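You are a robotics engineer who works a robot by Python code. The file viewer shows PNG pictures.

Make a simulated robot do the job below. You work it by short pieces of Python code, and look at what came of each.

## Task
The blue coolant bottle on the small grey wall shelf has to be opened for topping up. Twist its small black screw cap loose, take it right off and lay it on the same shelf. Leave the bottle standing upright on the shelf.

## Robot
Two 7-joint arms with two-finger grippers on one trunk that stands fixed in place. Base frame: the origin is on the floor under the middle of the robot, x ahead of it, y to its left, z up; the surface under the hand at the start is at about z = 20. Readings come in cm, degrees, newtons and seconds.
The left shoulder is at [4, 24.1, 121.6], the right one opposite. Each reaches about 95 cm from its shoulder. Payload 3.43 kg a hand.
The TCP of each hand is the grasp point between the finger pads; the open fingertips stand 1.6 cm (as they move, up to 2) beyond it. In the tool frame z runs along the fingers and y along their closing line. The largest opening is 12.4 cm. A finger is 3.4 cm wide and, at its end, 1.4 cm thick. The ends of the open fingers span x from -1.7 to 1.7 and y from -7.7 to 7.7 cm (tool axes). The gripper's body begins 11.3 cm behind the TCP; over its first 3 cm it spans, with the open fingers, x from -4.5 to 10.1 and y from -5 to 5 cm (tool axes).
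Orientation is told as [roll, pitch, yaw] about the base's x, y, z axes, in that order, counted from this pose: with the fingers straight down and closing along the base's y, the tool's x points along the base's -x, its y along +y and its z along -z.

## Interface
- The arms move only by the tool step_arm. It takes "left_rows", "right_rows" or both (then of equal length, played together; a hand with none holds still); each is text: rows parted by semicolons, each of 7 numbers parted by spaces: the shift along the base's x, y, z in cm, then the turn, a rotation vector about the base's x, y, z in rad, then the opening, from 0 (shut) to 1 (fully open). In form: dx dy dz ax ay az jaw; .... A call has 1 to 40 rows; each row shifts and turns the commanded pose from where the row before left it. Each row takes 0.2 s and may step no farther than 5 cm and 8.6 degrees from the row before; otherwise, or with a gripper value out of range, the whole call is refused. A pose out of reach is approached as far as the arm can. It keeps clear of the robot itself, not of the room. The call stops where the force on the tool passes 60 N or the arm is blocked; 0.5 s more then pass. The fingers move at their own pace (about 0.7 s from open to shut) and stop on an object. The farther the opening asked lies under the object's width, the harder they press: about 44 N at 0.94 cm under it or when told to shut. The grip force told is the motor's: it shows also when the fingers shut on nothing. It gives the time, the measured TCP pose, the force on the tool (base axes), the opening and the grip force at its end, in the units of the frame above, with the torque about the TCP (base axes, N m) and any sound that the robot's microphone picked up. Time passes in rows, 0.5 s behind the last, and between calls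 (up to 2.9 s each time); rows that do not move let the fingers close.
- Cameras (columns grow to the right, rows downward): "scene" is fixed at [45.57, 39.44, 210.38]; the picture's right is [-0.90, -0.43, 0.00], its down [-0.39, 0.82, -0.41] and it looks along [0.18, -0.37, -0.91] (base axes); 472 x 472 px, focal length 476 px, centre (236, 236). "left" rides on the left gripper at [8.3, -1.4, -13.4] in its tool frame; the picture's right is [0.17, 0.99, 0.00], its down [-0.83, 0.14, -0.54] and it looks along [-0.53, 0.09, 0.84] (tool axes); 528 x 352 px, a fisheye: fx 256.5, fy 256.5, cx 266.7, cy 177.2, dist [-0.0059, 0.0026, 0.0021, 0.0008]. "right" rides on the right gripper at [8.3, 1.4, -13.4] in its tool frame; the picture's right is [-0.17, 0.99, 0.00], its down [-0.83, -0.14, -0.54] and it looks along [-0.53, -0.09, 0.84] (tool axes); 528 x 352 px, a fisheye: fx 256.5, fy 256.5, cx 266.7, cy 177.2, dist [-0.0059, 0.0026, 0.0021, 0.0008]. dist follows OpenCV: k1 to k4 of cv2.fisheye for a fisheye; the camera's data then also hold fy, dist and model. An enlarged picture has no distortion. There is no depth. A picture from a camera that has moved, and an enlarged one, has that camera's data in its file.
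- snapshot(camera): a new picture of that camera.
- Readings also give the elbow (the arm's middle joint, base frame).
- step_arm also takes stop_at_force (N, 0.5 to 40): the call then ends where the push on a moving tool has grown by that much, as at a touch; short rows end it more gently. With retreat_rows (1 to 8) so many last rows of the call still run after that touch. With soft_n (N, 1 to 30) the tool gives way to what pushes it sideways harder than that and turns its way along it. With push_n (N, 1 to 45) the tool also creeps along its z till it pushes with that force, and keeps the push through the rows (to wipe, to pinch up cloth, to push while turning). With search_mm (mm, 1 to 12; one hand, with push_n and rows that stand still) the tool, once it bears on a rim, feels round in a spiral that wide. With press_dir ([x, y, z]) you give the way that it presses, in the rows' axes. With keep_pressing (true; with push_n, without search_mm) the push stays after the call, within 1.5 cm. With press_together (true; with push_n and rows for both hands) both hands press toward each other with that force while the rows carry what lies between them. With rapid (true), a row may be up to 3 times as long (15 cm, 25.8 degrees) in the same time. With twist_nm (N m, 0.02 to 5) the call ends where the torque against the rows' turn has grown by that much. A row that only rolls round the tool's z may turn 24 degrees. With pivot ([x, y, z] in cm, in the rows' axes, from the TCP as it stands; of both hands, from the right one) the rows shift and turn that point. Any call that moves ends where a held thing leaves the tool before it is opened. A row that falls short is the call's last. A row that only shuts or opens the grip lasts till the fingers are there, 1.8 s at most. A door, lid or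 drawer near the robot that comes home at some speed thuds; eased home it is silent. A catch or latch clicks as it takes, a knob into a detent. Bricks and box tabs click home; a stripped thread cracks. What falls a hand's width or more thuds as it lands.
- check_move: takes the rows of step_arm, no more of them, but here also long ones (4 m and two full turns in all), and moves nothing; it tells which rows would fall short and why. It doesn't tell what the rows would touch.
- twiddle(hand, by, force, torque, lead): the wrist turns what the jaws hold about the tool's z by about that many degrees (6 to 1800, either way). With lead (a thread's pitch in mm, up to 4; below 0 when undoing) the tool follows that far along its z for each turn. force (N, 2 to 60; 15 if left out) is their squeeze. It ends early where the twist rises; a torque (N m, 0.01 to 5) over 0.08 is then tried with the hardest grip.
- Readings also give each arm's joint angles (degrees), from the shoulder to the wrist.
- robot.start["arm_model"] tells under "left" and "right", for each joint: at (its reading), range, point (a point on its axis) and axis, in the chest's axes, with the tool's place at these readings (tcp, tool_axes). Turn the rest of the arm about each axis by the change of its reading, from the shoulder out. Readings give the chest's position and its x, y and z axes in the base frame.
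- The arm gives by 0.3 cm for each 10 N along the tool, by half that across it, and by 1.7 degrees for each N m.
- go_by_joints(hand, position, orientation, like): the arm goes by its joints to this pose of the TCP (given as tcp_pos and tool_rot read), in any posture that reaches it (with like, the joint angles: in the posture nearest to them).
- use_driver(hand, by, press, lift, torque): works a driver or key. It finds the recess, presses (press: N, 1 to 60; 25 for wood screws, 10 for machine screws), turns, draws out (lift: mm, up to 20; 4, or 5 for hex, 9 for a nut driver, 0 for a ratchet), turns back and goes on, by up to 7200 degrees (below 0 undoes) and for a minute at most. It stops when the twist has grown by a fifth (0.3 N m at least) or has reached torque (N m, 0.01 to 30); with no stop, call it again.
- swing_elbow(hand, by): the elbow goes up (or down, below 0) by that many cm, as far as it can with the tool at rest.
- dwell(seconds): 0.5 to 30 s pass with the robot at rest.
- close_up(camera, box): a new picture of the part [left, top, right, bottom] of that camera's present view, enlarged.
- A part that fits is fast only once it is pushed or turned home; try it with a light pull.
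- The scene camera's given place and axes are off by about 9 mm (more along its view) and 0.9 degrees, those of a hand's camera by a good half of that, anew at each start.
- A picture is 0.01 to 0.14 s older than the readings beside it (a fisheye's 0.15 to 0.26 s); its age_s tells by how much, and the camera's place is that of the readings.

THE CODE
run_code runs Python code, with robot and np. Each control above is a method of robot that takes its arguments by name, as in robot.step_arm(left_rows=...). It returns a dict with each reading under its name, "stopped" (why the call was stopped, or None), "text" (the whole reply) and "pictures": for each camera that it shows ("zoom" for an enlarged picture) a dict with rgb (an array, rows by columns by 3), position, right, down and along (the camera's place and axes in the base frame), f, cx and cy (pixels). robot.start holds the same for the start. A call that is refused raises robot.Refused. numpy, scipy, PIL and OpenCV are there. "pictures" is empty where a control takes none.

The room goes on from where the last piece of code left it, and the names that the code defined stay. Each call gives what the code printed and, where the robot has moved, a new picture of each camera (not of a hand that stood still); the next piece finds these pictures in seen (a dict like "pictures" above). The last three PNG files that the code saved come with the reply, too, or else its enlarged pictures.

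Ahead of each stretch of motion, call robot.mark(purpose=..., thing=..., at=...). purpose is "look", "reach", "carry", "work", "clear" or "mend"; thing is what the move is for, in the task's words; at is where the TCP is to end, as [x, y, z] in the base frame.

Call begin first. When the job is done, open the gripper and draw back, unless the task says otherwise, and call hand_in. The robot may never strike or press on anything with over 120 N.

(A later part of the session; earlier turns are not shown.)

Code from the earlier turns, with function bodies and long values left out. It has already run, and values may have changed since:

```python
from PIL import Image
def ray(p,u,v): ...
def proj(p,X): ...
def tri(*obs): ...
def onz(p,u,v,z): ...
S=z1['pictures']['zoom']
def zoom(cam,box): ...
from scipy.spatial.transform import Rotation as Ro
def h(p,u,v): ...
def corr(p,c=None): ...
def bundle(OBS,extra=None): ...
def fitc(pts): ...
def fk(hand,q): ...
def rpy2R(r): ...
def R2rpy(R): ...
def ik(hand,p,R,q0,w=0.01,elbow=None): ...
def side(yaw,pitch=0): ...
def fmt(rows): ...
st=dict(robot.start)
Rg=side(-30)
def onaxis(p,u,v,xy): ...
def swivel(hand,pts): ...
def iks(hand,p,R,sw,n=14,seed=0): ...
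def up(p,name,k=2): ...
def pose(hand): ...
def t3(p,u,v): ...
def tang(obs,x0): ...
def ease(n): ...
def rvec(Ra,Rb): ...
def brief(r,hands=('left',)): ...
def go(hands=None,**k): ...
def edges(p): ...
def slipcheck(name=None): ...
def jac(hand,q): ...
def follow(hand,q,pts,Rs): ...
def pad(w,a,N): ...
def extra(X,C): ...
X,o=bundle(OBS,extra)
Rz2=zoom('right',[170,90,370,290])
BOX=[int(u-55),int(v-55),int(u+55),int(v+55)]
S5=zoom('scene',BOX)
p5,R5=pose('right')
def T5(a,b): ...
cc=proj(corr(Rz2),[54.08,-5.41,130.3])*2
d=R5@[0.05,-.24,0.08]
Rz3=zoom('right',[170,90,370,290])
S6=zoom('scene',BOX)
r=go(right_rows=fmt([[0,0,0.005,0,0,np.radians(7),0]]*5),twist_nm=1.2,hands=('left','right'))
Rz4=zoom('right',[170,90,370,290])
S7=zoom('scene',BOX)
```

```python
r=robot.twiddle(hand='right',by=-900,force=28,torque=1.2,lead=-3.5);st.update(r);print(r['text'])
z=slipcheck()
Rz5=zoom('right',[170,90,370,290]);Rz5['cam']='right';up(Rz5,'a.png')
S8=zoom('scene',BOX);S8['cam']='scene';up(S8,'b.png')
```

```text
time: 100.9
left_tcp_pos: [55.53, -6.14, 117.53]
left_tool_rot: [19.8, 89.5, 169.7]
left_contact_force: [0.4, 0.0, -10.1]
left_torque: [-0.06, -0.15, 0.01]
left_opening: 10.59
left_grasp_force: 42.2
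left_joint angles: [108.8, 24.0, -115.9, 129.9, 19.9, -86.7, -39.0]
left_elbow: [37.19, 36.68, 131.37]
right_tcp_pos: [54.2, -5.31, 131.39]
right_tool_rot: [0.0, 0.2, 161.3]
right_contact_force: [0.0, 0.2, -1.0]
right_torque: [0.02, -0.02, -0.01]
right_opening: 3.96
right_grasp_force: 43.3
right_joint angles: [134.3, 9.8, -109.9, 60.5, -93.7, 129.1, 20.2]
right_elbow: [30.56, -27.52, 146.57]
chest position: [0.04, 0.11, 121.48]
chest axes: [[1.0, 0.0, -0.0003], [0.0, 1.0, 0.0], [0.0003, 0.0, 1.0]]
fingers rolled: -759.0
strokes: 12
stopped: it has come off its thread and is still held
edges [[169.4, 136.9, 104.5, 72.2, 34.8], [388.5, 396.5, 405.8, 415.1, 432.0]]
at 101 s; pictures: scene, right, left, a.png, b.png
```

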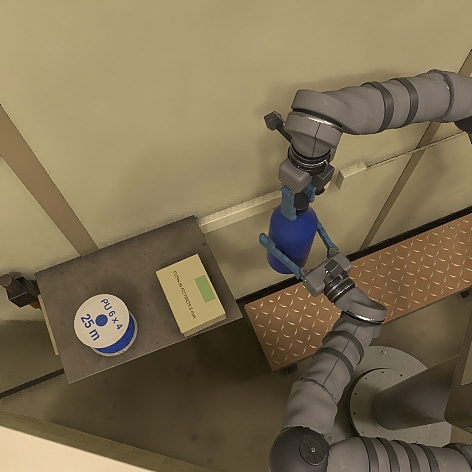

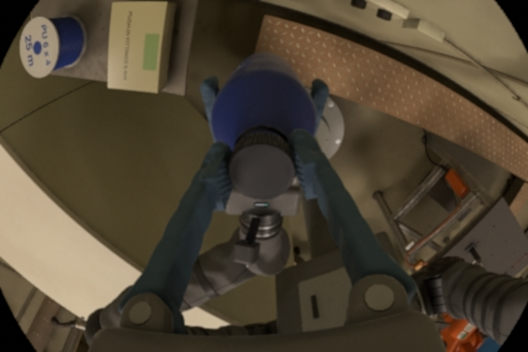

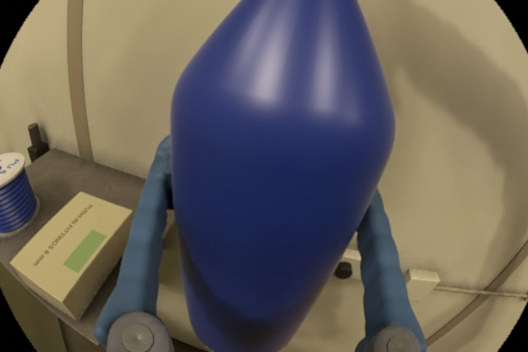

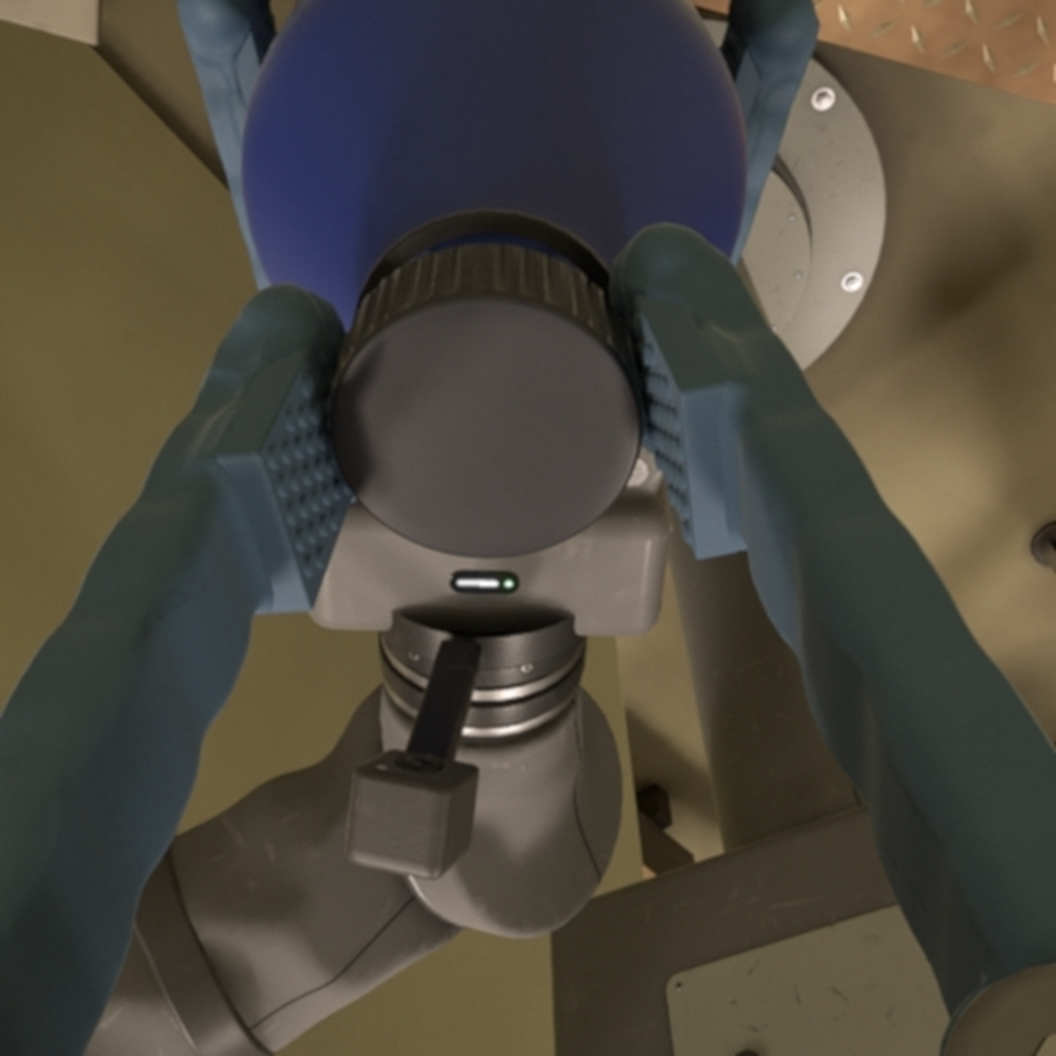

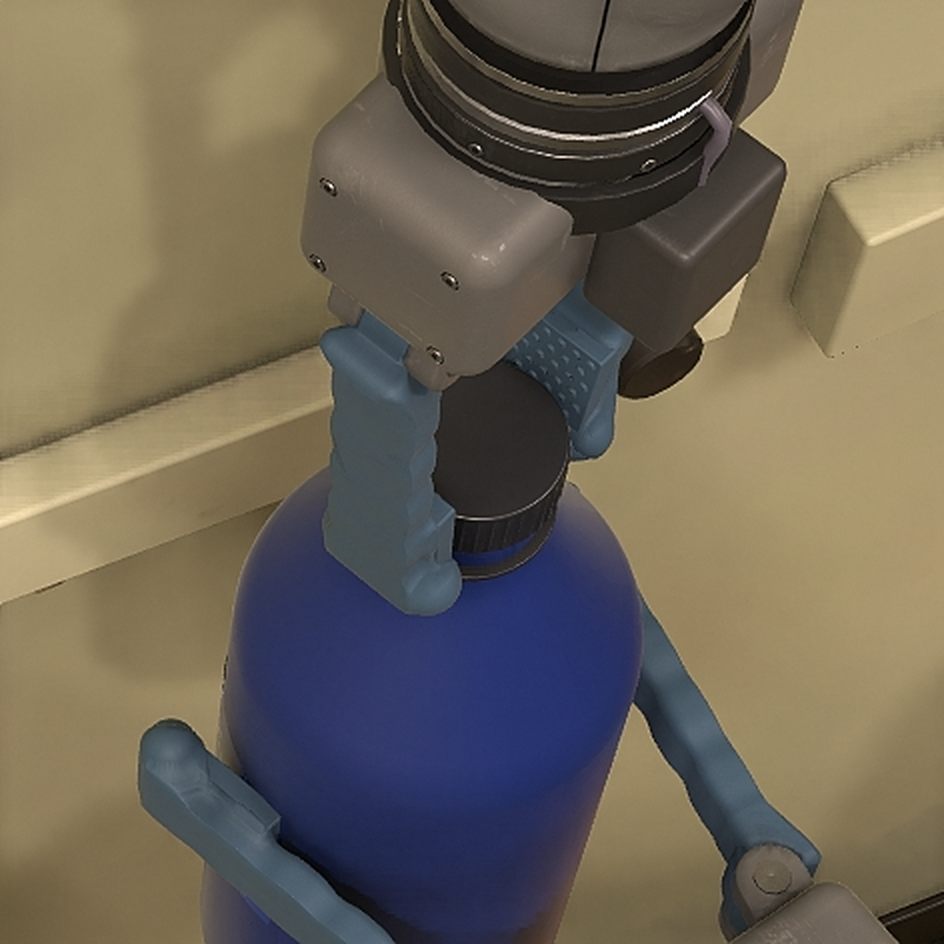

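```python
p,R=pose('right')
robot.mark(purpose='carry',thing='small black screw cap',at=(p+[0,0,4]).round(1).tolist())
r=go(right_rows=fmt([[0,0,4*a,0,0,0,0] for a in ease(7)]),hands=('left','right'))
Rz6=zoom('right',[170,60,370,260]);Rz6['cam']='right';up(Rz6,'a.png')
S9=zoom('scene',BOX);S9['cam']='scene';up(S9,'b.png')
pl,Rl=pose('left');TB=np.array([91.7,7.2,109.67])
way=[pl,np.array([91.7,7.2,116.5]),TB,TB-11*Rg[:,2]+[0,0,2],np.array([62,20,120.])]
pts=np.concatenate([np.linspace(a,b,21)[1:] for a,b in zip(way,way[1:])])
for q in follow('left',st['left_joint angles'],pts,[Rg]*len(pts))[3::4]:
    f=fk('left',q);print(q.round(0),f[0],f[2][3],round(swivel('left',f[2])))
```

```text
stopped : None
time : 102.6
left_tcp_pos : [55.53, -6.14, 117.53]
left_tool_rot : [20.6, 89.6, 170.4]
left_contact_force : [0.5, 0.1, -9.3]
left_torque : [-0.09, -0.12, 0.01]
left_opening : 10.59
left_grasp_force : 42.4
left_joint angles : [108.8, 24.0, -115.9, 129.9, 19.9, -86.7, -39.0]
left_elbow : [37.19, 36.68, 131.37]
right_tcp_pos : [54.36, -5.32, 135.43]
right_tool_rot : [-0.1, 0.2, 161.3]
right_contact_force : [0.1, 0.2, 0.9]
right_torque : [0.04, 0.01, 0.0]
right_opening : 3.96
right_grasp_force : 43.2
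right_joint angles : [137.4, 5.4, -114.1, 50.8, -94.3, 136.7, 9.7]
right_elbow : [29.62, -24.65, 147.65]
right joints allow a turn about the tool's z of : [160.0, -180.0]
chest position : [0.04, 0.11, 121.48]
[ 110.   27. -120.  119.    9.  -70.  -40.] [ 62.76  -3.47 117.32] [ 36.24  38.43 131.82] 27
[ 110.   28. -123.  107.   -1.  -55.  -38.] [ 70.    -0.8  117.12] [ 36.15  38.94 131.34] 28
[ 107.   27. -122.   92.  -12.  -42.  -35.] [ 77.23   1.86 116.91] [ 36.87  38.3  129.8 ] 28
[ 101.   24. -118.   73.  -29.  -27.  -28.] [ 84.47   4.53 116.71] [ 38.19  36.56 126.62] 25
[  84.   18.  -87.   46. -130.   -4.   37.] [ 91.7   7.2 116.5] [ 39.67  32.29 118.34] -3
[  83.   18.  -86.   45. -131.   -5.   37.] [ 91.7    7.2  115.13] [ 39.62  32.09 117.41] -4
[  81.   17.  -85.   44. -131.   -6.   36.] [ 91.7    7.2  113.77] [ 39.56  31.85 116.54] -5
[  80.   17.  -84.   44. -131.   -7.   36.] [ 91.7   7.2 112.4] [ 39.5   31.55 115.74] -6
[  79.   16.  -84.   42. -131.   -8.   35.] [ 91.7    7.2  111.04] [ 39.44  31.21 114.98] -6
[  78.   16.  -84.   41. -131.  -10.   35.] [ 91.7    7.2  109.67] [ 39.38  30.81 114.28] -7
[  73.   21.  -74.   52. -133.   -3.   26.] [ 89.79   8.3  110.07] [ 38.09  34.08 112.24] -16
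[  69.   24.  -66.   60. -137.    3.   22.] [ 87.89   9.4  110.47] [ 36.68  36.4  110.22] -22
[  65.   27.  -60.   67. -142.    8.   20.] [ 85.98  10.5  110.87] [ 35.27  38.3  108.61] -26
[  62.   30.  -56.   74. -145.   12.   20.] [ 84.08  11.6  111.27] [ 33.87  40.03 107.4 ] -29
[  59.   33.  -53.   79. -147.   15.   20.] [ 82.17  12.7  111.67] [ 32.47  41.67 106.51] -30
[  54.   37.  -48.   91. -152.   21.   21.] [ 78.14  14.16 113.34] [ 29.91  44.42 105.4 ] -32
[  50.   42.  -44.  101. -155.   27.   23.] [ 74.1   15.62 115.  ] [ 27.38  47.06 105.1 ] -32
[  47.   47.  -40.  110. -157.   31.   26.] [ 70.07  17.08 116.67] [ 24.79  49.62 105.42] -30
[  44.   53.  -37.  118. -158.   34.   28.] [ 66.03  18.54 118.33] [ 22.06  52.1  106.3 ] -29
[  40.   59.  -32.  125. -158.   36.   32.] [ 62.  20. 120.] [ 19.07  54.52 107.77] -26
at 103 s; pictures: scene, right, a.png, b.png
```

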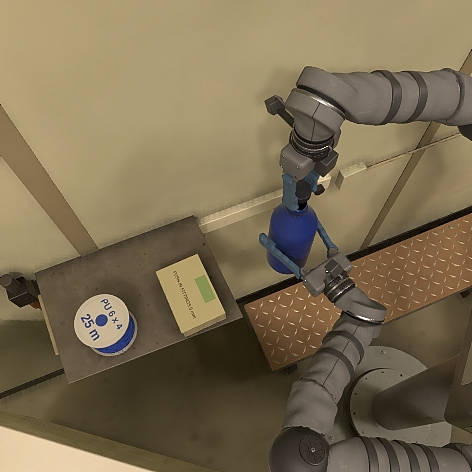

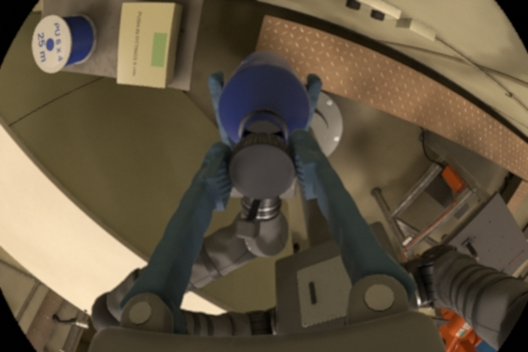

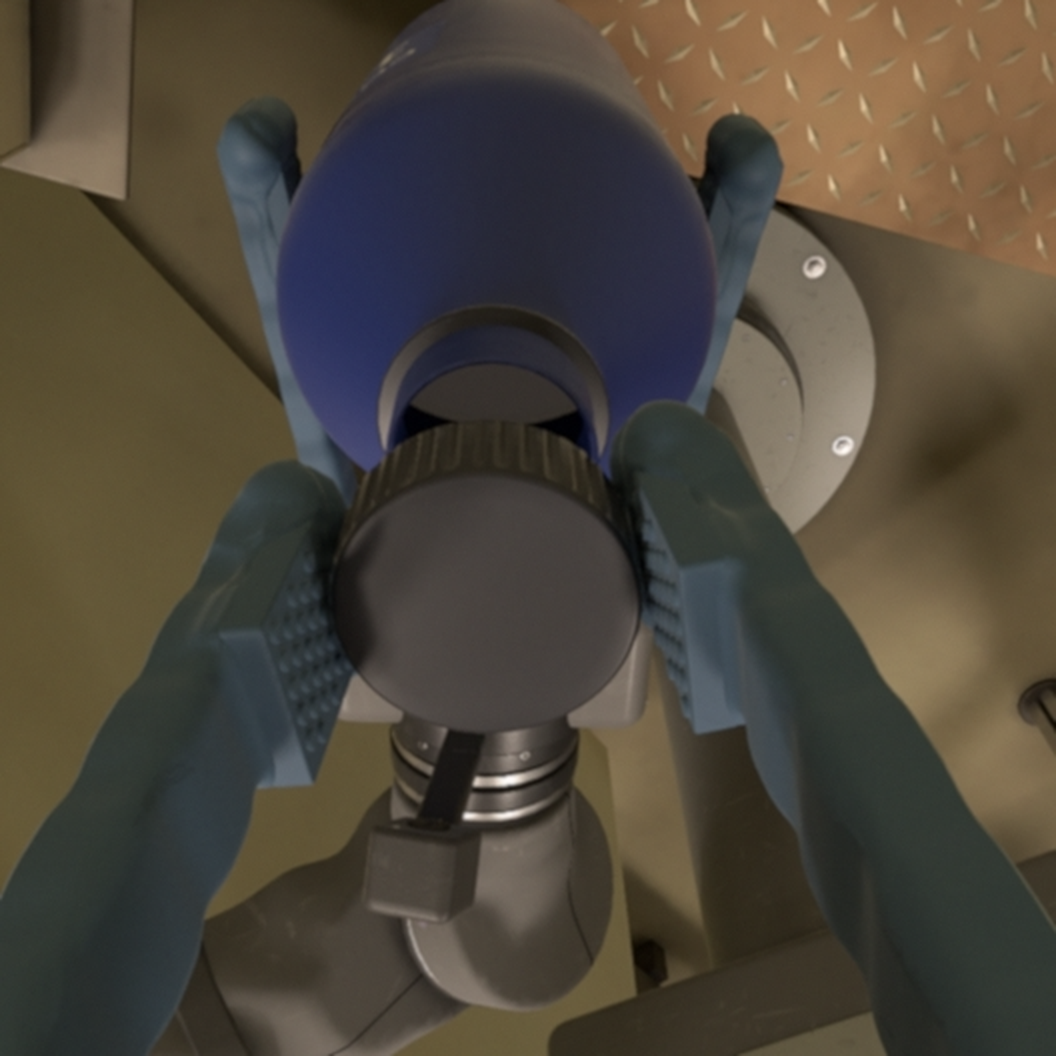

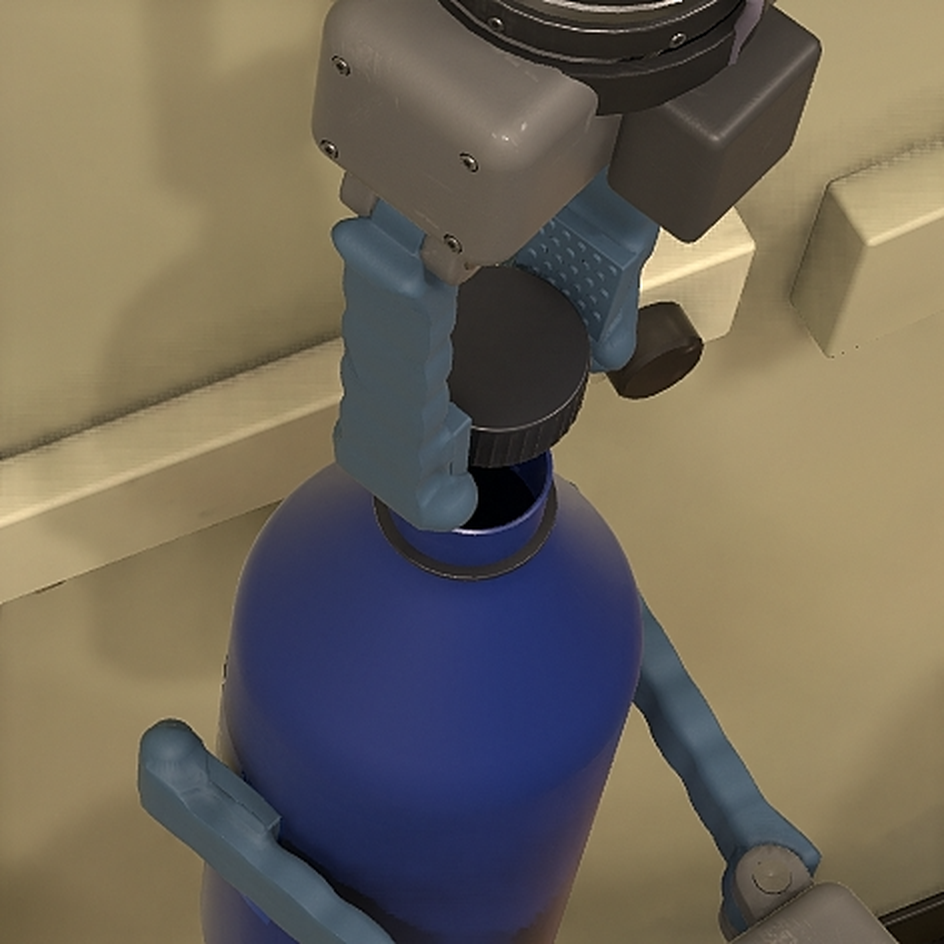

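```python
from scipy.spatial import cKDTree
def boxpts(lo,hi,s=1.0):
    g=[np.linspace(a,b,max(2,int((b-a)/s)+1)) for a,b in zip(lo,hi)];return np.array(np.meshgrid(*g)).reshape(3,-1).T
def handpts(op,sg):
    P=[boxpts([-2.3,-5,-16],[2.3,5,-11.3]),boxpts([-4.5,-2,-15],[0,2,-11.3]),boxpts([6.5,sg*1.4-1.8,-15.8],[10.1,sg*1.4+1.8,-12]),boxpts([-3.5,-3.5,-21],[3.5,3.5,-16])]
    for s_ in(1,-1):
        for zz in np.linspace(-10.4,1.6,13):
            yi=np.interp(zz,[-10.4,0,1.6],[3.2,op/2,op/2]);yo=np.interp(zz,[-10.4,-9,0,1.6],[5.5,4.9,op/2+1.4,op/2+1.4]);xw=1.7 if zz>0 else 1.3
            P.append(np.array([[x,s_*y,zz] for x in(-xw,0,xw) for y in(yi,yo)]))
    return np.concatenate(P)
bot=np.array([[x,5*np.cos(a),-1.5+5*np.sin(a)] for x in np.linspace(-13.7,6,15) for a in np.linspace(0,6.28,24)]+[[x,r_*np.cos(a),-1.5+r_*np.sin(a)] for x,r_ in[(8,4),(11,2.1),(13.5,1.8)] for a in np.linspace(0,6.28,16)])
wn=np.array([.73,-.683,0]);ba=X['boxb'];bu=(X['boxa']-ba);bl=np.linalg.norm(bu);bu/=bl;bv=(X['boxc']-ba);bw=np.linalg.norm(bv);bv/=bw
def dbox(P):
    u=(P-ba)@bu;v=(P-ba)@bv
    return np.sqrt(np.maximum(0,np.maximum(-u,u-bl))**2+np.maximum(0,np.maximum(-v,v-bw))**2+np.maximum(0,P[:,2]-101)**2).min()
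def dwall(P):return ((X['sh_bn']-P)@wn).min()
pl,Rl=pose('left');pr,Rr_=pose('right')
Rlay=side(10,61);CP=np.array([80.8,-1.4,98.3])
N=40
def plan(yawL):
    a=np.cumsum(pad(ease(24),0,N));b=np.cumsum(pad(ease(14),24,N))
    c=np.cumsum(pad(ease(28),6,N));e=np.cumsum(pad(ease(30),10,N))
    TBx=np.array([90.4,7.95,0])+1.5*side(yawL)[:,2]
    PLs=[np.array([*(pl[:2]+(TBx[:2]-pl[:2])*s),pl[2]+(111.2-pl[2])*t]) for s,t in zip(a,b)]
    RLs=[Ro.from_rotvec([0,0,np.radians(yawL+30)*s]).as_matrix()@Rl for s in a]
    PRs=[np.array([*(pr[:2]+(CP[:2]-pr[:2])*(0.3*s+0.7*t)),pr[2]+(101.5-pr[2])*t]) for s,t in zip(c,e)]
    RRs=[Ro.from_rotvec(rvec(Rr_,Rlay)*s).as_matrix()@Rr_ for s in c]
    return PLs,RLs,PRs,RRs
for y in(-26,-30,-34):
    PLs,RLs,PRs,RRs=plan(y);qs=follow('left',st['left_joint angles'],PLs,RLs)
    print(y,qs[-1].round(0),'min|q6|',np.abs(np.array(qs)[:,5]).min().round(1),'max step',np.abs(np.diff(qs,axis=0)).max().round(1),fk('left',qs[-1])[2][3])
    back=np.concatenate([np.linspace(PLs[-1],PLs[-1]-11*RLs[-1][:,2]+[0,0,1],21),np.linspace(PLs[-1]-11*RLs[-1][:,2]+[0,0,1],[70,18,116],21)])
    print('   back',[fk('left',q)[2][3].round(0).tolist() for q in follow('left',qs[-1],back,[RLs[-1]]*42)[::10]])
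PLs,RLs,PRs,RRs=plan(-30)
qr=follow('right',st['right_joint angles'],PRs,RRs)
HL=np.concatenate([handpts(10.6,-1),bot]);HR=handpts(4,1)
for i in range(0,N,3):
    A=PLs[i]+HL@RLs[i].T;Bq=PRs[i]+HR@RRs[i].T;f=fk('right',qr[i])
    print(i,'LR',cKDTree(A).query(Bq)[0].min().round(1),'L-wristR',cKDTree(A).query(f[2][5])[0].__round__(1),'Lbox',dbox(A).round(1),'Lwall',dwall(A).round(1),'Rbox',dbox(Bq).round(1),'Rwall',dwall(Bq).round(1),qr[i].round(0),f[2][3].round(0))
Bq=CP+handpts(5.4,1)@Rlay.T;print('laid',dbox(Bq),dwall(Bq),cKDTree(A).query(Bq)[0].min())
```

```text
-26 [ 83.  17. -96.  46. -67. -12. -16.] min|q6| 11.3 max step 5.5 [ 39.71  31.54 117.16]
   back [[40.0, 32.0, 117.0], [38.0, 38.0, 121.0], [35.0, 43.0, 123.0], [32.0, 48.0, 125.0], [27.0, 52.0, 126.0]]
-30 [ 68.  12. -49.  42. -77.  13. -60.] min|q6| 1.1 max step 16.3 [ 38.52  29.08 110.03]
   back [[39.0, 29.0, 110.0], [37.0, 39.0, 118.0], [35.0, 44.0, 121.0], [31.0, 49.0, 123.0], [27.0, 53.0, 125.0]]
-34 [ 68.  10. -43.  37. -70.  22. -77.] min|q6| 7.6 max step 27.3 [ 38.76  28.09 110.35]
   back [[39.0, 28.0, 110.0], [36.0, 37.0, 110.0], [34.0, 45.0, 116.0], [31.0, 49.0, 121.0], [26.0, 53.0, 124.0]]
0 LR 2.8 L-wristR 28.9 Lbox 14.2 Lwall 18.5 Rbox 36.1 Rwall 13.0 [ 137.    5. -114.   50.  -94.  137.    9.] [ 30. -25. 148.]
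3 LR 2.8 L-wristR 28.9 Lbox 11.9 Lwall 17.3 Rbox 36.1 Rwall 13.0 [ 137.    5. -114.   50.  -94.  137.    9.] [ 30. -25. 148.]
6 LR 4.1 L-wristR 29.5 Lbox 7.7 Lwall 15.0 Rbox 36.1 Rwall 13.0 [ 137.    5. -114.   50.  -94.  137.    9.] [ 30. -25. 148.]
9 LR 9.3 L-wristR 31.6 Lbox 3.2 Lwall 12.0 Rbox 36.1 Rwall 13.1 [ 137.    5. -113.   51.  -95.  135.    9.] [ 30. -25. 148.]
12 LR 12.5 L-wristR 34.3 Lbox 2.8 Lwall 8.8 Rbox 34.9 Rwall 12.8 [ 136.    6. -112.   53.  -95.  130.   11.] [ 30. -25. 147.]
15 LR 14.9 L-wristR 35.3 Lbox 2.8 Lwall 5.7 Rbox 31.9 Rwall 12.0 [ 133.    8. -109.   57.  -96.  122.   14.] [ 32. -26. 146.]
18 LR 14.4 L-wristR 34.7 Lbox 2.9 Lwall 3.2 Rbox 27.6 Rwall 10.9 [ 129.    9. -107.   60.  -98.  112.   17.] [ 33. -27. 144.]
21 LR 13.1 L-wristR 32.8 Lbox 3.8 Lwall 1.6 Rbox 22.2 Rwall 9.5 [ 123.   10. -106.   62. -101.  102.   19.] [ 35. -28. 141.]
24 LR 10.9 L-wristR 29.0 Lbox 4.2 Lwall 1.3 Rbox 16.4 Rwall 8.0 [ 117.   10. -106.   62. -104.   92.   20.] [ 37. -28. 138.]
27 LR 8.4 L-wristR 25.7 Lbox 3.5 Lwall 1.3 Rbox 10.7 Rwall 6.5 [ 111.    9. -106.   60. -107.   84.   20.] [ 38. -27. 134.]
30 LR 7.3 L-wristR 22.6 Lbox 3.1 Lwall 1.3 Rbox 5.7 Rwall 5.0 [ 106.    7. -106.   54. -108.   77.   19.] [ 40. -25. 131.]
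33 LR 6.4 L-wristR 20.4 Lbox 3.1 Lwall 1.3 Rbox 2.7 Rwall 3.7 [ 101.    4. -106.   47. -109.   73.   16.] [ 40. -24. 128.]
36 LR 5.2 L-wristR 18.9 Lbox 3.1 Lwall 1.3 Rbox 2.6 Rwall 2.9 [  97.    0. -106.   40. -108.   71.   13.] [ 40. -22. 125.]
39 LR 4.8 L-wristR 18.2 Lbox 3.1 Lwall 1.3 Rbox 2.6 Rwall 2.5 [  96.   -1. -106.   36. -108.   70.   11.] [ 40. -21. 125.]
laid 0.9412630758156129 2.2690952928252304 4.418267434235512
at 103 s; pictures: none, as the robot has not moved
```

```python
CP=np.array([81.0,-1.6,98.3])
PLs,RLs,PRs,RRs=plan(-26)
def torows(p,R,Ps,Rs,jaw):
    rows=[];jaw=np.broadcast_to(jaw,len(Ps))
    for P,Q,j in zip(Ps,Rs,jaw):rows.append([*(P-p),*rvec(R,Q),j]);p,R=P,Q
    return rows
Lrows=torows(pl,Rl,PLs,RLs,0);Rrows=torows(pr,Rr_,PRs,RRs,0)
print(min(cKDTree(PLs[i]+HL@RLs[i].T).query(PRs[i]+HR@RRs[i].T)[0].min() for i in range(10,40)))
ck=robot.check_move(left_rows=fmt(Lrows),right_rows=fmt(Rrows))['text'];print(ck)
if ck.startswith('every row'):
    robot.mark(purpose='carry',thing='small black screw cap',at=CP.tolist())
    r=go(left_rows=fmt(Lrows),right_rows=fmt(Rrows))
    z=slipcheck()
    Rz7=zoom('right',[110,20,420,330]);Rz7['cam']='right';up(Rz7,'a.png')
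    S10=zoom('scene',[85,180,235,330]);S10['cam']='scene';up(S10,'b.png')
```

```text
4.715021575878326
every row is in reach
stopped : None
time : 111.3
left_tcp_pos : [91.71, 7.26, 111.18]
left_tool_rot : [27.3, 89.7, -178.7]
left_contact_force : [0.0, 0.0, -10.4]
left_torque : [-0.07, -0.17, -0.02]
left_opening : 10.59
left_grasp_force : 42.3
left_joint angles : [83.3, 16.7, -95.7, 46.4, -64.2, -12.1, -18.6]
left_elbow : [39.92, 31.54, 117.17]
right_tcp_pos : [80.79, -1.61, 101.51]
right_tool_rot : [0.3, 29.0, -170.1]
right_contact_force : [0.2, 0.2, 0.0]
right_torque : [0.03, 0.0, 0.02]
right_opening : 3.96
right_grasp_force : 43.1
right_joint angles : [96.1, -0.7, -105.7, 36.8, -107.8, 70.6, 11.2]
right_elbow : [40.39, -20.61, 124.58]
left joints allow a turn about the tool's z of : [190.0, -360.0]
right joints allow a turn about the tool's z of : [160.0, -180.0]
chest position : [0.06, 0.11, 121.48]
edges [[168.8, 136.3, 104.0, 71.1, 34.8], [388.9, 396.6, 405.9, 415.1, 432.3]]
at 111 s; pictures: scene, right, left, a.png, b.png
```

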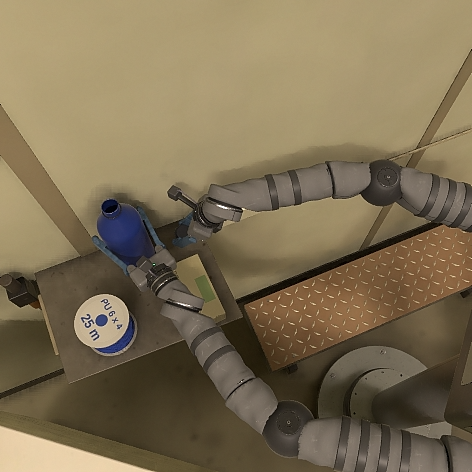

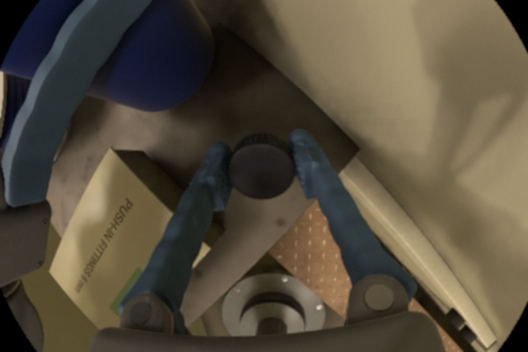

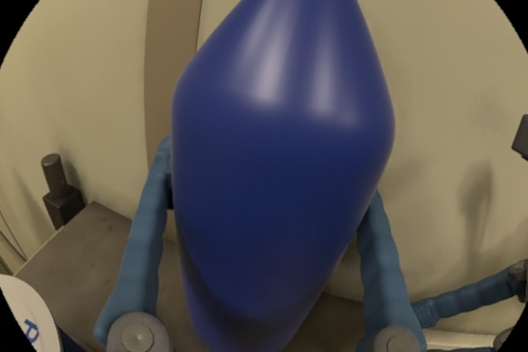

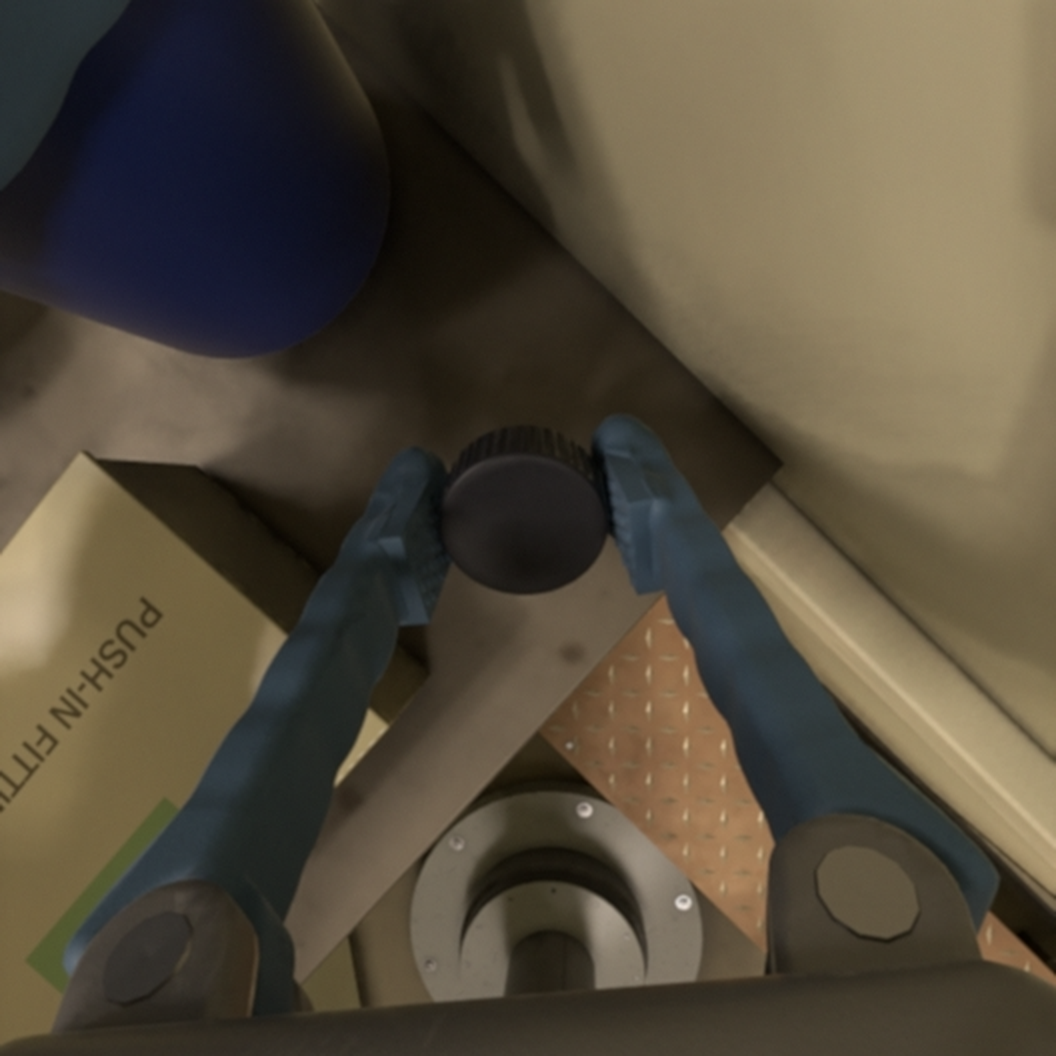

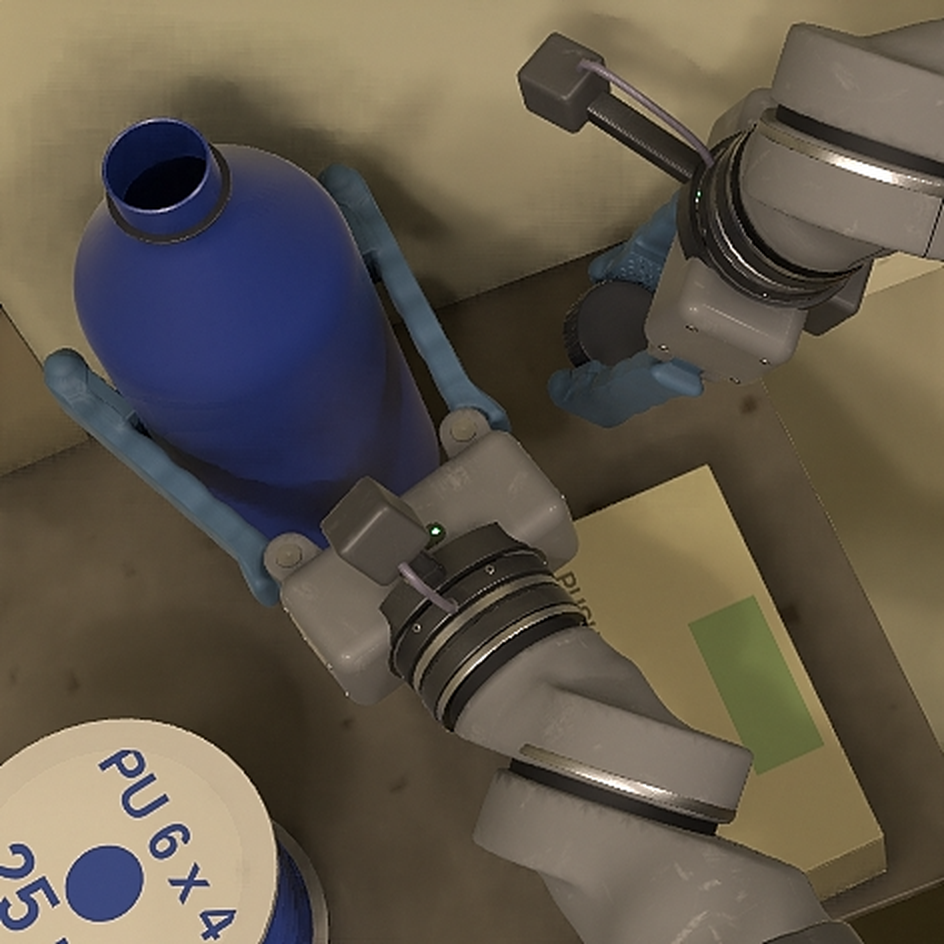

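```python
print(tri(h(corr(Rz7),783,464),(corr(S),341,89)),tri(h(corr(Rz7),83,452),(corr(S),267,199)),tri(h(corr(Rz7),571,653),h(corr(S10),750,404)))
rows=[[.1,.1,-.4,0,0,0,0]]*6+[[0,0,-.15,0,0,0,0]]*10
print(robot.check_move(right_rows=fmt(rows))['text'])
robot.mark(purpose='carry',thing='small black screw cap',at=[81.4,-1.0,98.2])
r=go(right_rows=fmt(rows),stop_at_force=3)
Rz8=zoom('right',[170,90,370,290]);Rz8['cam']='right';up(Rz8,'a.png')
S11=zoom('scene',[150,200,230,280]);S11['cam']='scene';up(S11,'b.png')
```

```text
(array([82.57, -9.23, 96.67]), array([0.01, 0.01])) (array([ 82.38,  10.42, 101.  ]), array([0.17, 0.17])) (array([76.15, -2.83, 96.29]), array([0.04, 0.04]))
every row is in reach
stopped : stopped in row 14 (right hand): the force on the tool changed by as much as was asked; the commanded pose now lies on the row's line, as far along as the tool got
time : 114.6
right_tcp_pos : [81.47, -1.06, 98.38]
right_tool_rot : [0.1, 28.9, -170.1]
right_contact_force : [-0.9, 0.6, 1.7]
right_torque : [0.03, 0.05, 0.04]
right_opening : 3.96
right_grasp_force : 43.0
right_joint angles : [92.4, -3.8, -105.4, 30.6, -107.4, 68.2, 9.2]
right_elbow : [40.22, -18.86, 122.22]
right joints allow a turn about the tool's z of : [160.0, -180.0]
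chest position : [0.04, 0.12, 121.48]
stopped in row 14 (right hand) : the force on the tool changed by as much as was asked; the commanded pose now lies on the row's line, as far along as the tool got
at 115 s; pictures: scene, right, left, a.png, b.png
```

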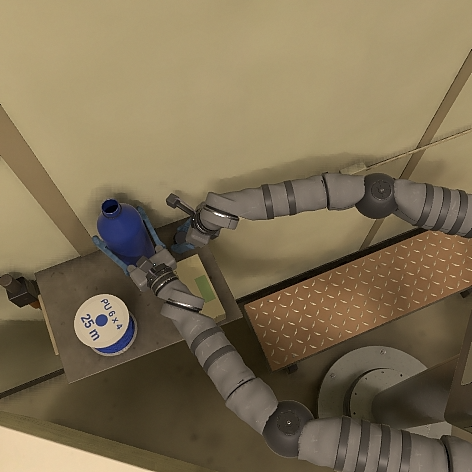

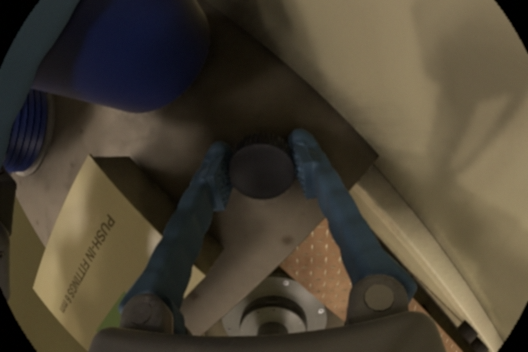

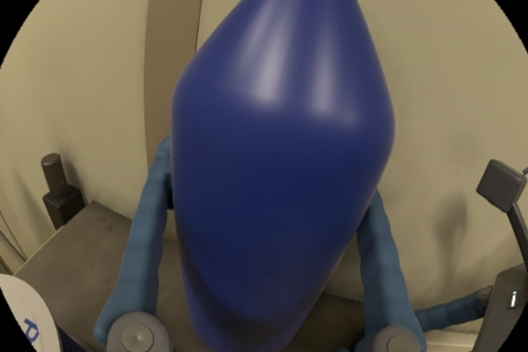

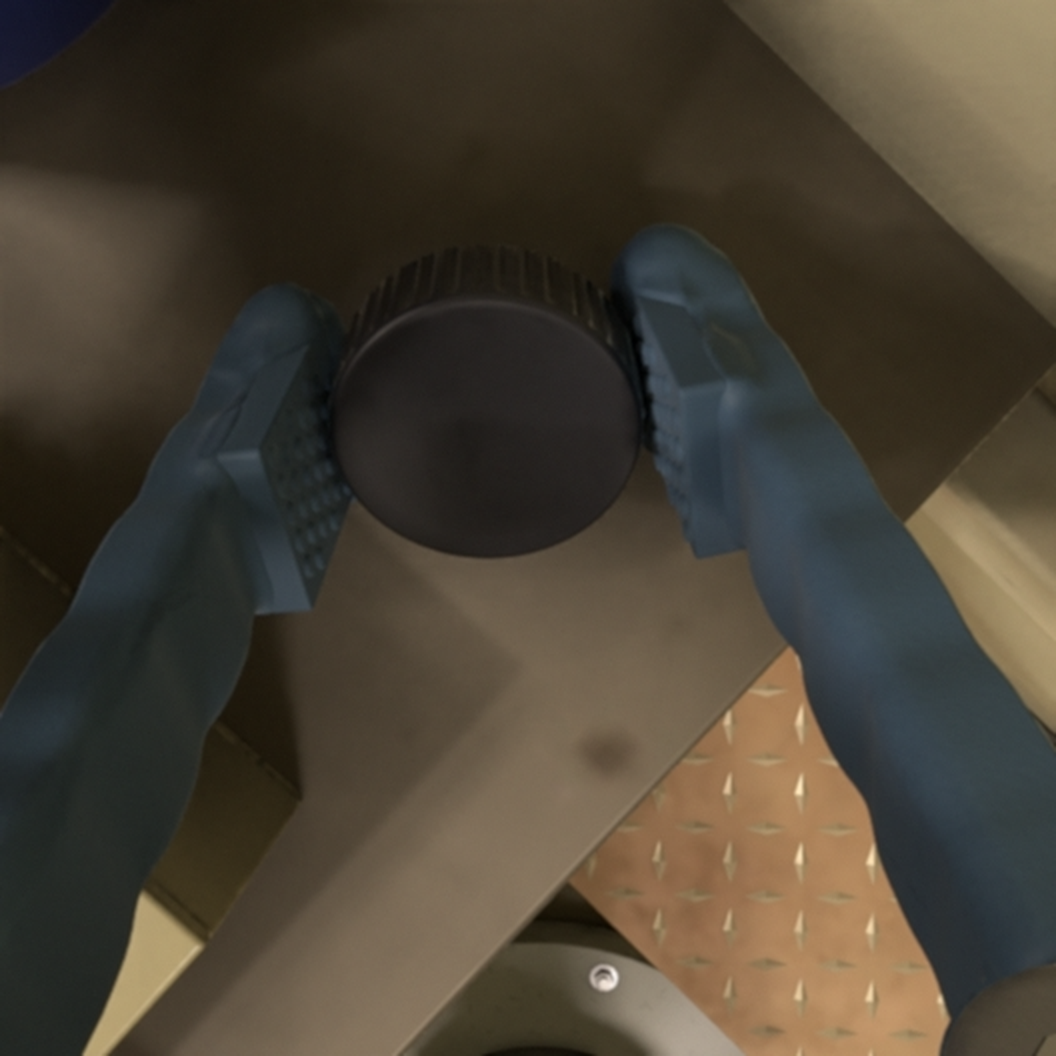

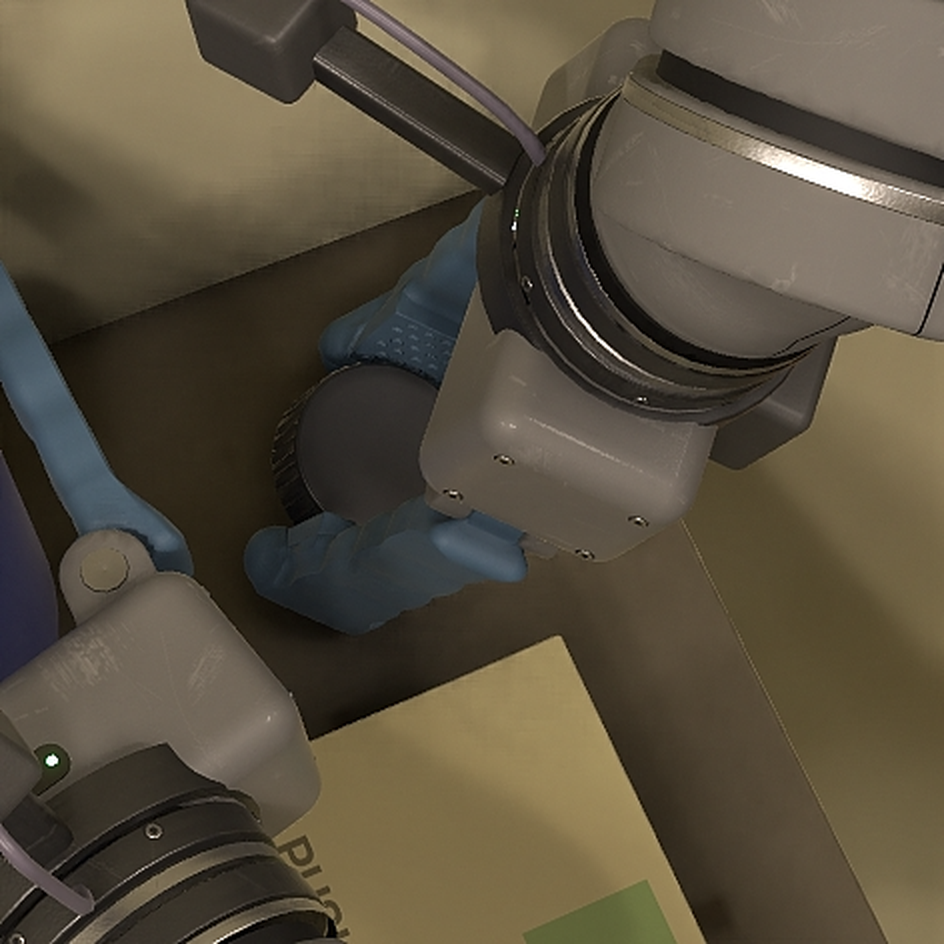

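```python
p,R=pose('right');RB=np.array([62,-12,116.])
robot.mark(purpose='clear',thing='small black screw cap',at=RB.tolist())
r=go(right_rows=fmt([[0,0,.03,0,0,0,.33],[0,0,.03,0,0,0,.37],[0,0,0,0,0,0,.41]]))
Rz9=zoom('right',[170,90,370,290]);Rz9['cam']='right';up(Rz9,'a.png',1)
```

```text
stopped : None
time : 116.0
right_tcp_pos : [81.48, -1.08, 98.42]
right_tool_rot : [0.0, 28.9, -170.1]
right_contact_force : [0.5, 0.8, 0.7]
right_torque : [0.02, -0.01, -0.04]
right_opening : 5.08
right_grasp_force : 0.1
right_joint angles : [92.5, -3.8, -105.3, 30.5, -107.2, 68.3, 9.0]
right_elbow : [40.41, -18.46, 122.19]
right joints allow a turn about the tool's z of : [160.0, -180.0]
chest position : [0.06, 0.12, 121.48]
at 116 s; pictures: scene, right, left, a.png
```

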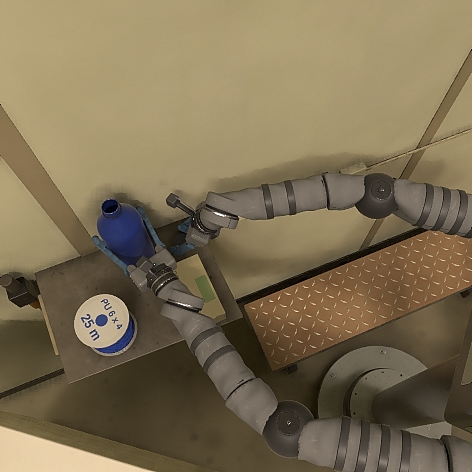

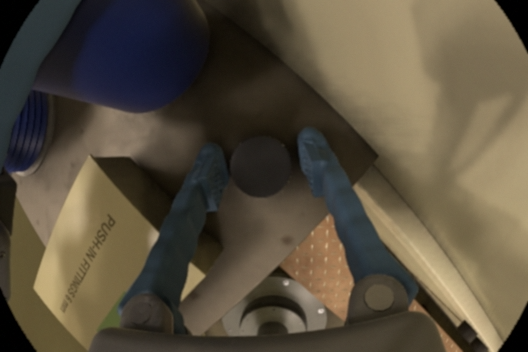

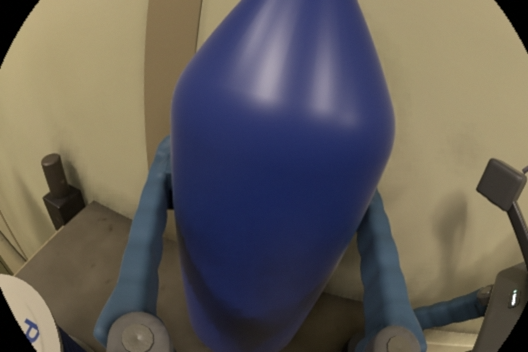

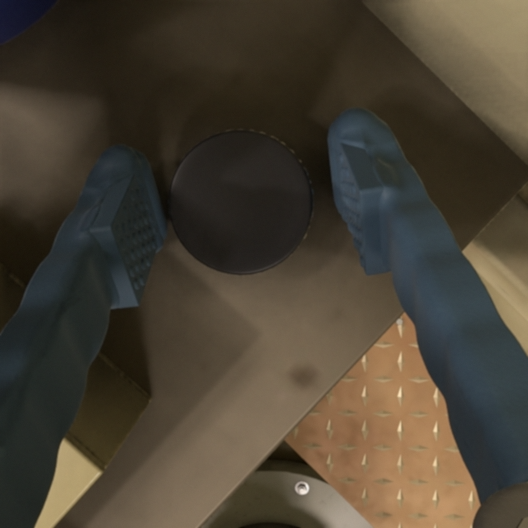

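```python
robot.mark(purpose='carry',thing='blue coolant bottle',at=[91.7,7.25,109.6])
N=14;a=ease(N);b=pad(ease(10),4,N)
back=np.array([-19.5*np.cos(np.radians(10)),-19.5*np.sin(np.radians(10)),17.5])
Rrows=[[*(back*s+np.array([0,-4.5,0])*t),0,0,0,.41+.59*c] for s,t,c in zip(a,b,np.cumsum(pad(ease(7),7,N)))]
Lrows=[[0,0,-2.1*s,0,0,0,0] for s in a]
ck=robot.check_move(left_rows=fmt(Lrows),right_rows=fmt(Rrows))['text'];print(ck)
if ck.startswith('every row'):
    r=go(left_rows=fmt(Lrows),right_rows=fmt(Rrows))
    z=slipcheck()
    p,R=pose('left')
    for q in follow('left',st['left_joint angles'],np.linspace(p,p-18*R[:,2]+[0,0,4],31),[R]*31)[::6]:print(q.round(0),fk('left',q)[2][3])
```

```text
every row is in reach
stopped : None
time : 120.1
left_tcp_pos : [91.6, 7.22, 109.52]
left_tool_rot : [-4.6, 89.8, 149.4]
left_contact_force : [-0.4, -0.3, 3.2]
left_torque : [0.08, -0.02, -0.02]
left_opening : 10.59
left_grasp_force : 42.1
left_joint angles : [81.1, 16.0, -93.7, 44.7, -71.4, -12.2, -13.9]
left_elbow : [40.09, 30.96, 116.21]
right_tcp_pos : [62.28, -8.9, 115.82]
right_tool_rot : [0.1, 29.0, -170.1]
right_contact_force : [0.1, -0.4, 0.0]
right_torque : [0.01, 0.0, -0.04]
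right_opening : 12.32
right_grasp_force : 0.2
right_joint angles : [120.5, 29.3, -106.2, 97.2, -112.4, 83.4, 34.4]
right_elbow : [33.13, -39.16, 137.97]
left joints allow a turn about the tool's z of : [190.0, -360.0]
right joints allow a turn about the tool's z of : [160.0, -210.0]
chest position : [0.01, -0.02, 121.58]
edges [[168.8, 136.4, 104.0, 71.0, 34.9], [388.7, 396.5, 405.8, 415.0, 432.0]]
[ 81.  16. -94.  45. -70. -13. -15.] [ 39.56  31.3  115.79]
[  85.   24. -101.   61.  -44.  -20.  -32.] [ 38.47  36.3  118.16]
[  89.   31. -106.   73.  -34.  -25.  -37.] [ 37.04  40.06 120.13]
[  92.   36. -108.   83.  -28.  -30.  -40.] [ 35.31  43.26 121.59]
[  94.   42. -110.   91.  -24.  -33.  -43.] [ 33.34  46.12 122.73]
[  97.   47. -112.   99.  -21.  -35.  -45.] [ 31.13  48.71 123.62]
at 120 s; pictures: scene, right, left, 089_zoom.png
```

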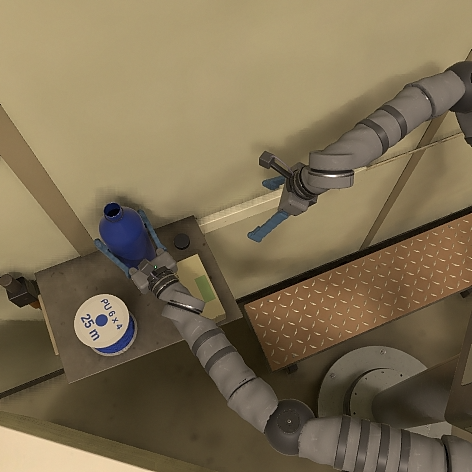

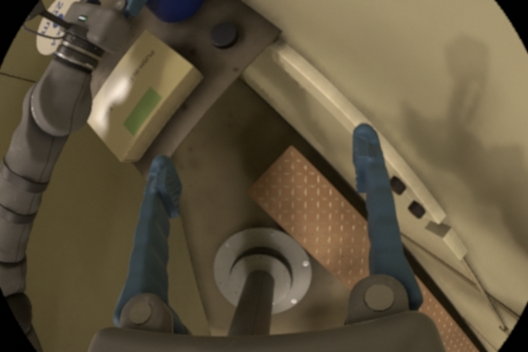

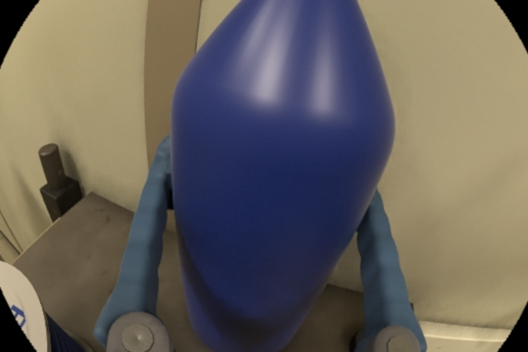

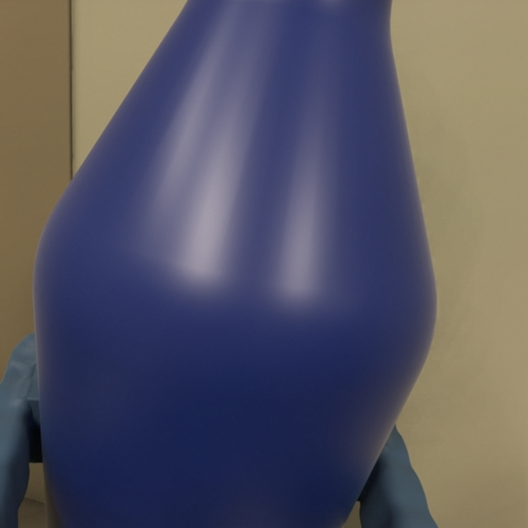

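```python
d=-16*R[:,2]+np.array([0,0,4.])
robot.mark(purpose='clear',thing='blue coolant bottle',at=(p+d).round(1).tolist())
rows=[[0,0,0,0,0,0,1]]+[[*(d*s),0,0,0,1] for s in ease(13)]
ck=robot.check_move(left_rows=fmt(rows))['text'];print(ck)
if ck.startswith('every row'):
    r=go(left_rows=fmt(rows))
    SF=zoom('scene',[20,170,260,410]);SF['cam']='scene'
    Image.fromarray(np.hstack([S['rgb'],SF['rgb']])).resize((1416,708),Image.LANCZOS).save('a.png')
    LF=zoom('left',[110,0,440,330]);up(LF,'b.png',1)
```

```text
every row is in reach
stopped : None
time : 125.2
left_tcp_pos : [77.12, 14.3, 113.31]
left_tool_rot : [-4.7, 89.6, 149.4]
left_contact_force : [0.0, -0.7, 0.1]
left_torque : [0.01, -0.01, 0.02]
left_opening : 12.38
left_grasp_force : 0.0
left_joint angles : [94.8, 44.0, -109.9, 94.9, -21.8, -33.3, -45.4]
left_elbow : [32.4, 47.37, 122.93]
left joints allow a turn about the tool's z of : [160.0, -360.0]
chest position : [0.04, -0.02, 121.58]
at 125 s; pictures: scene, left, a.png, b.png
```

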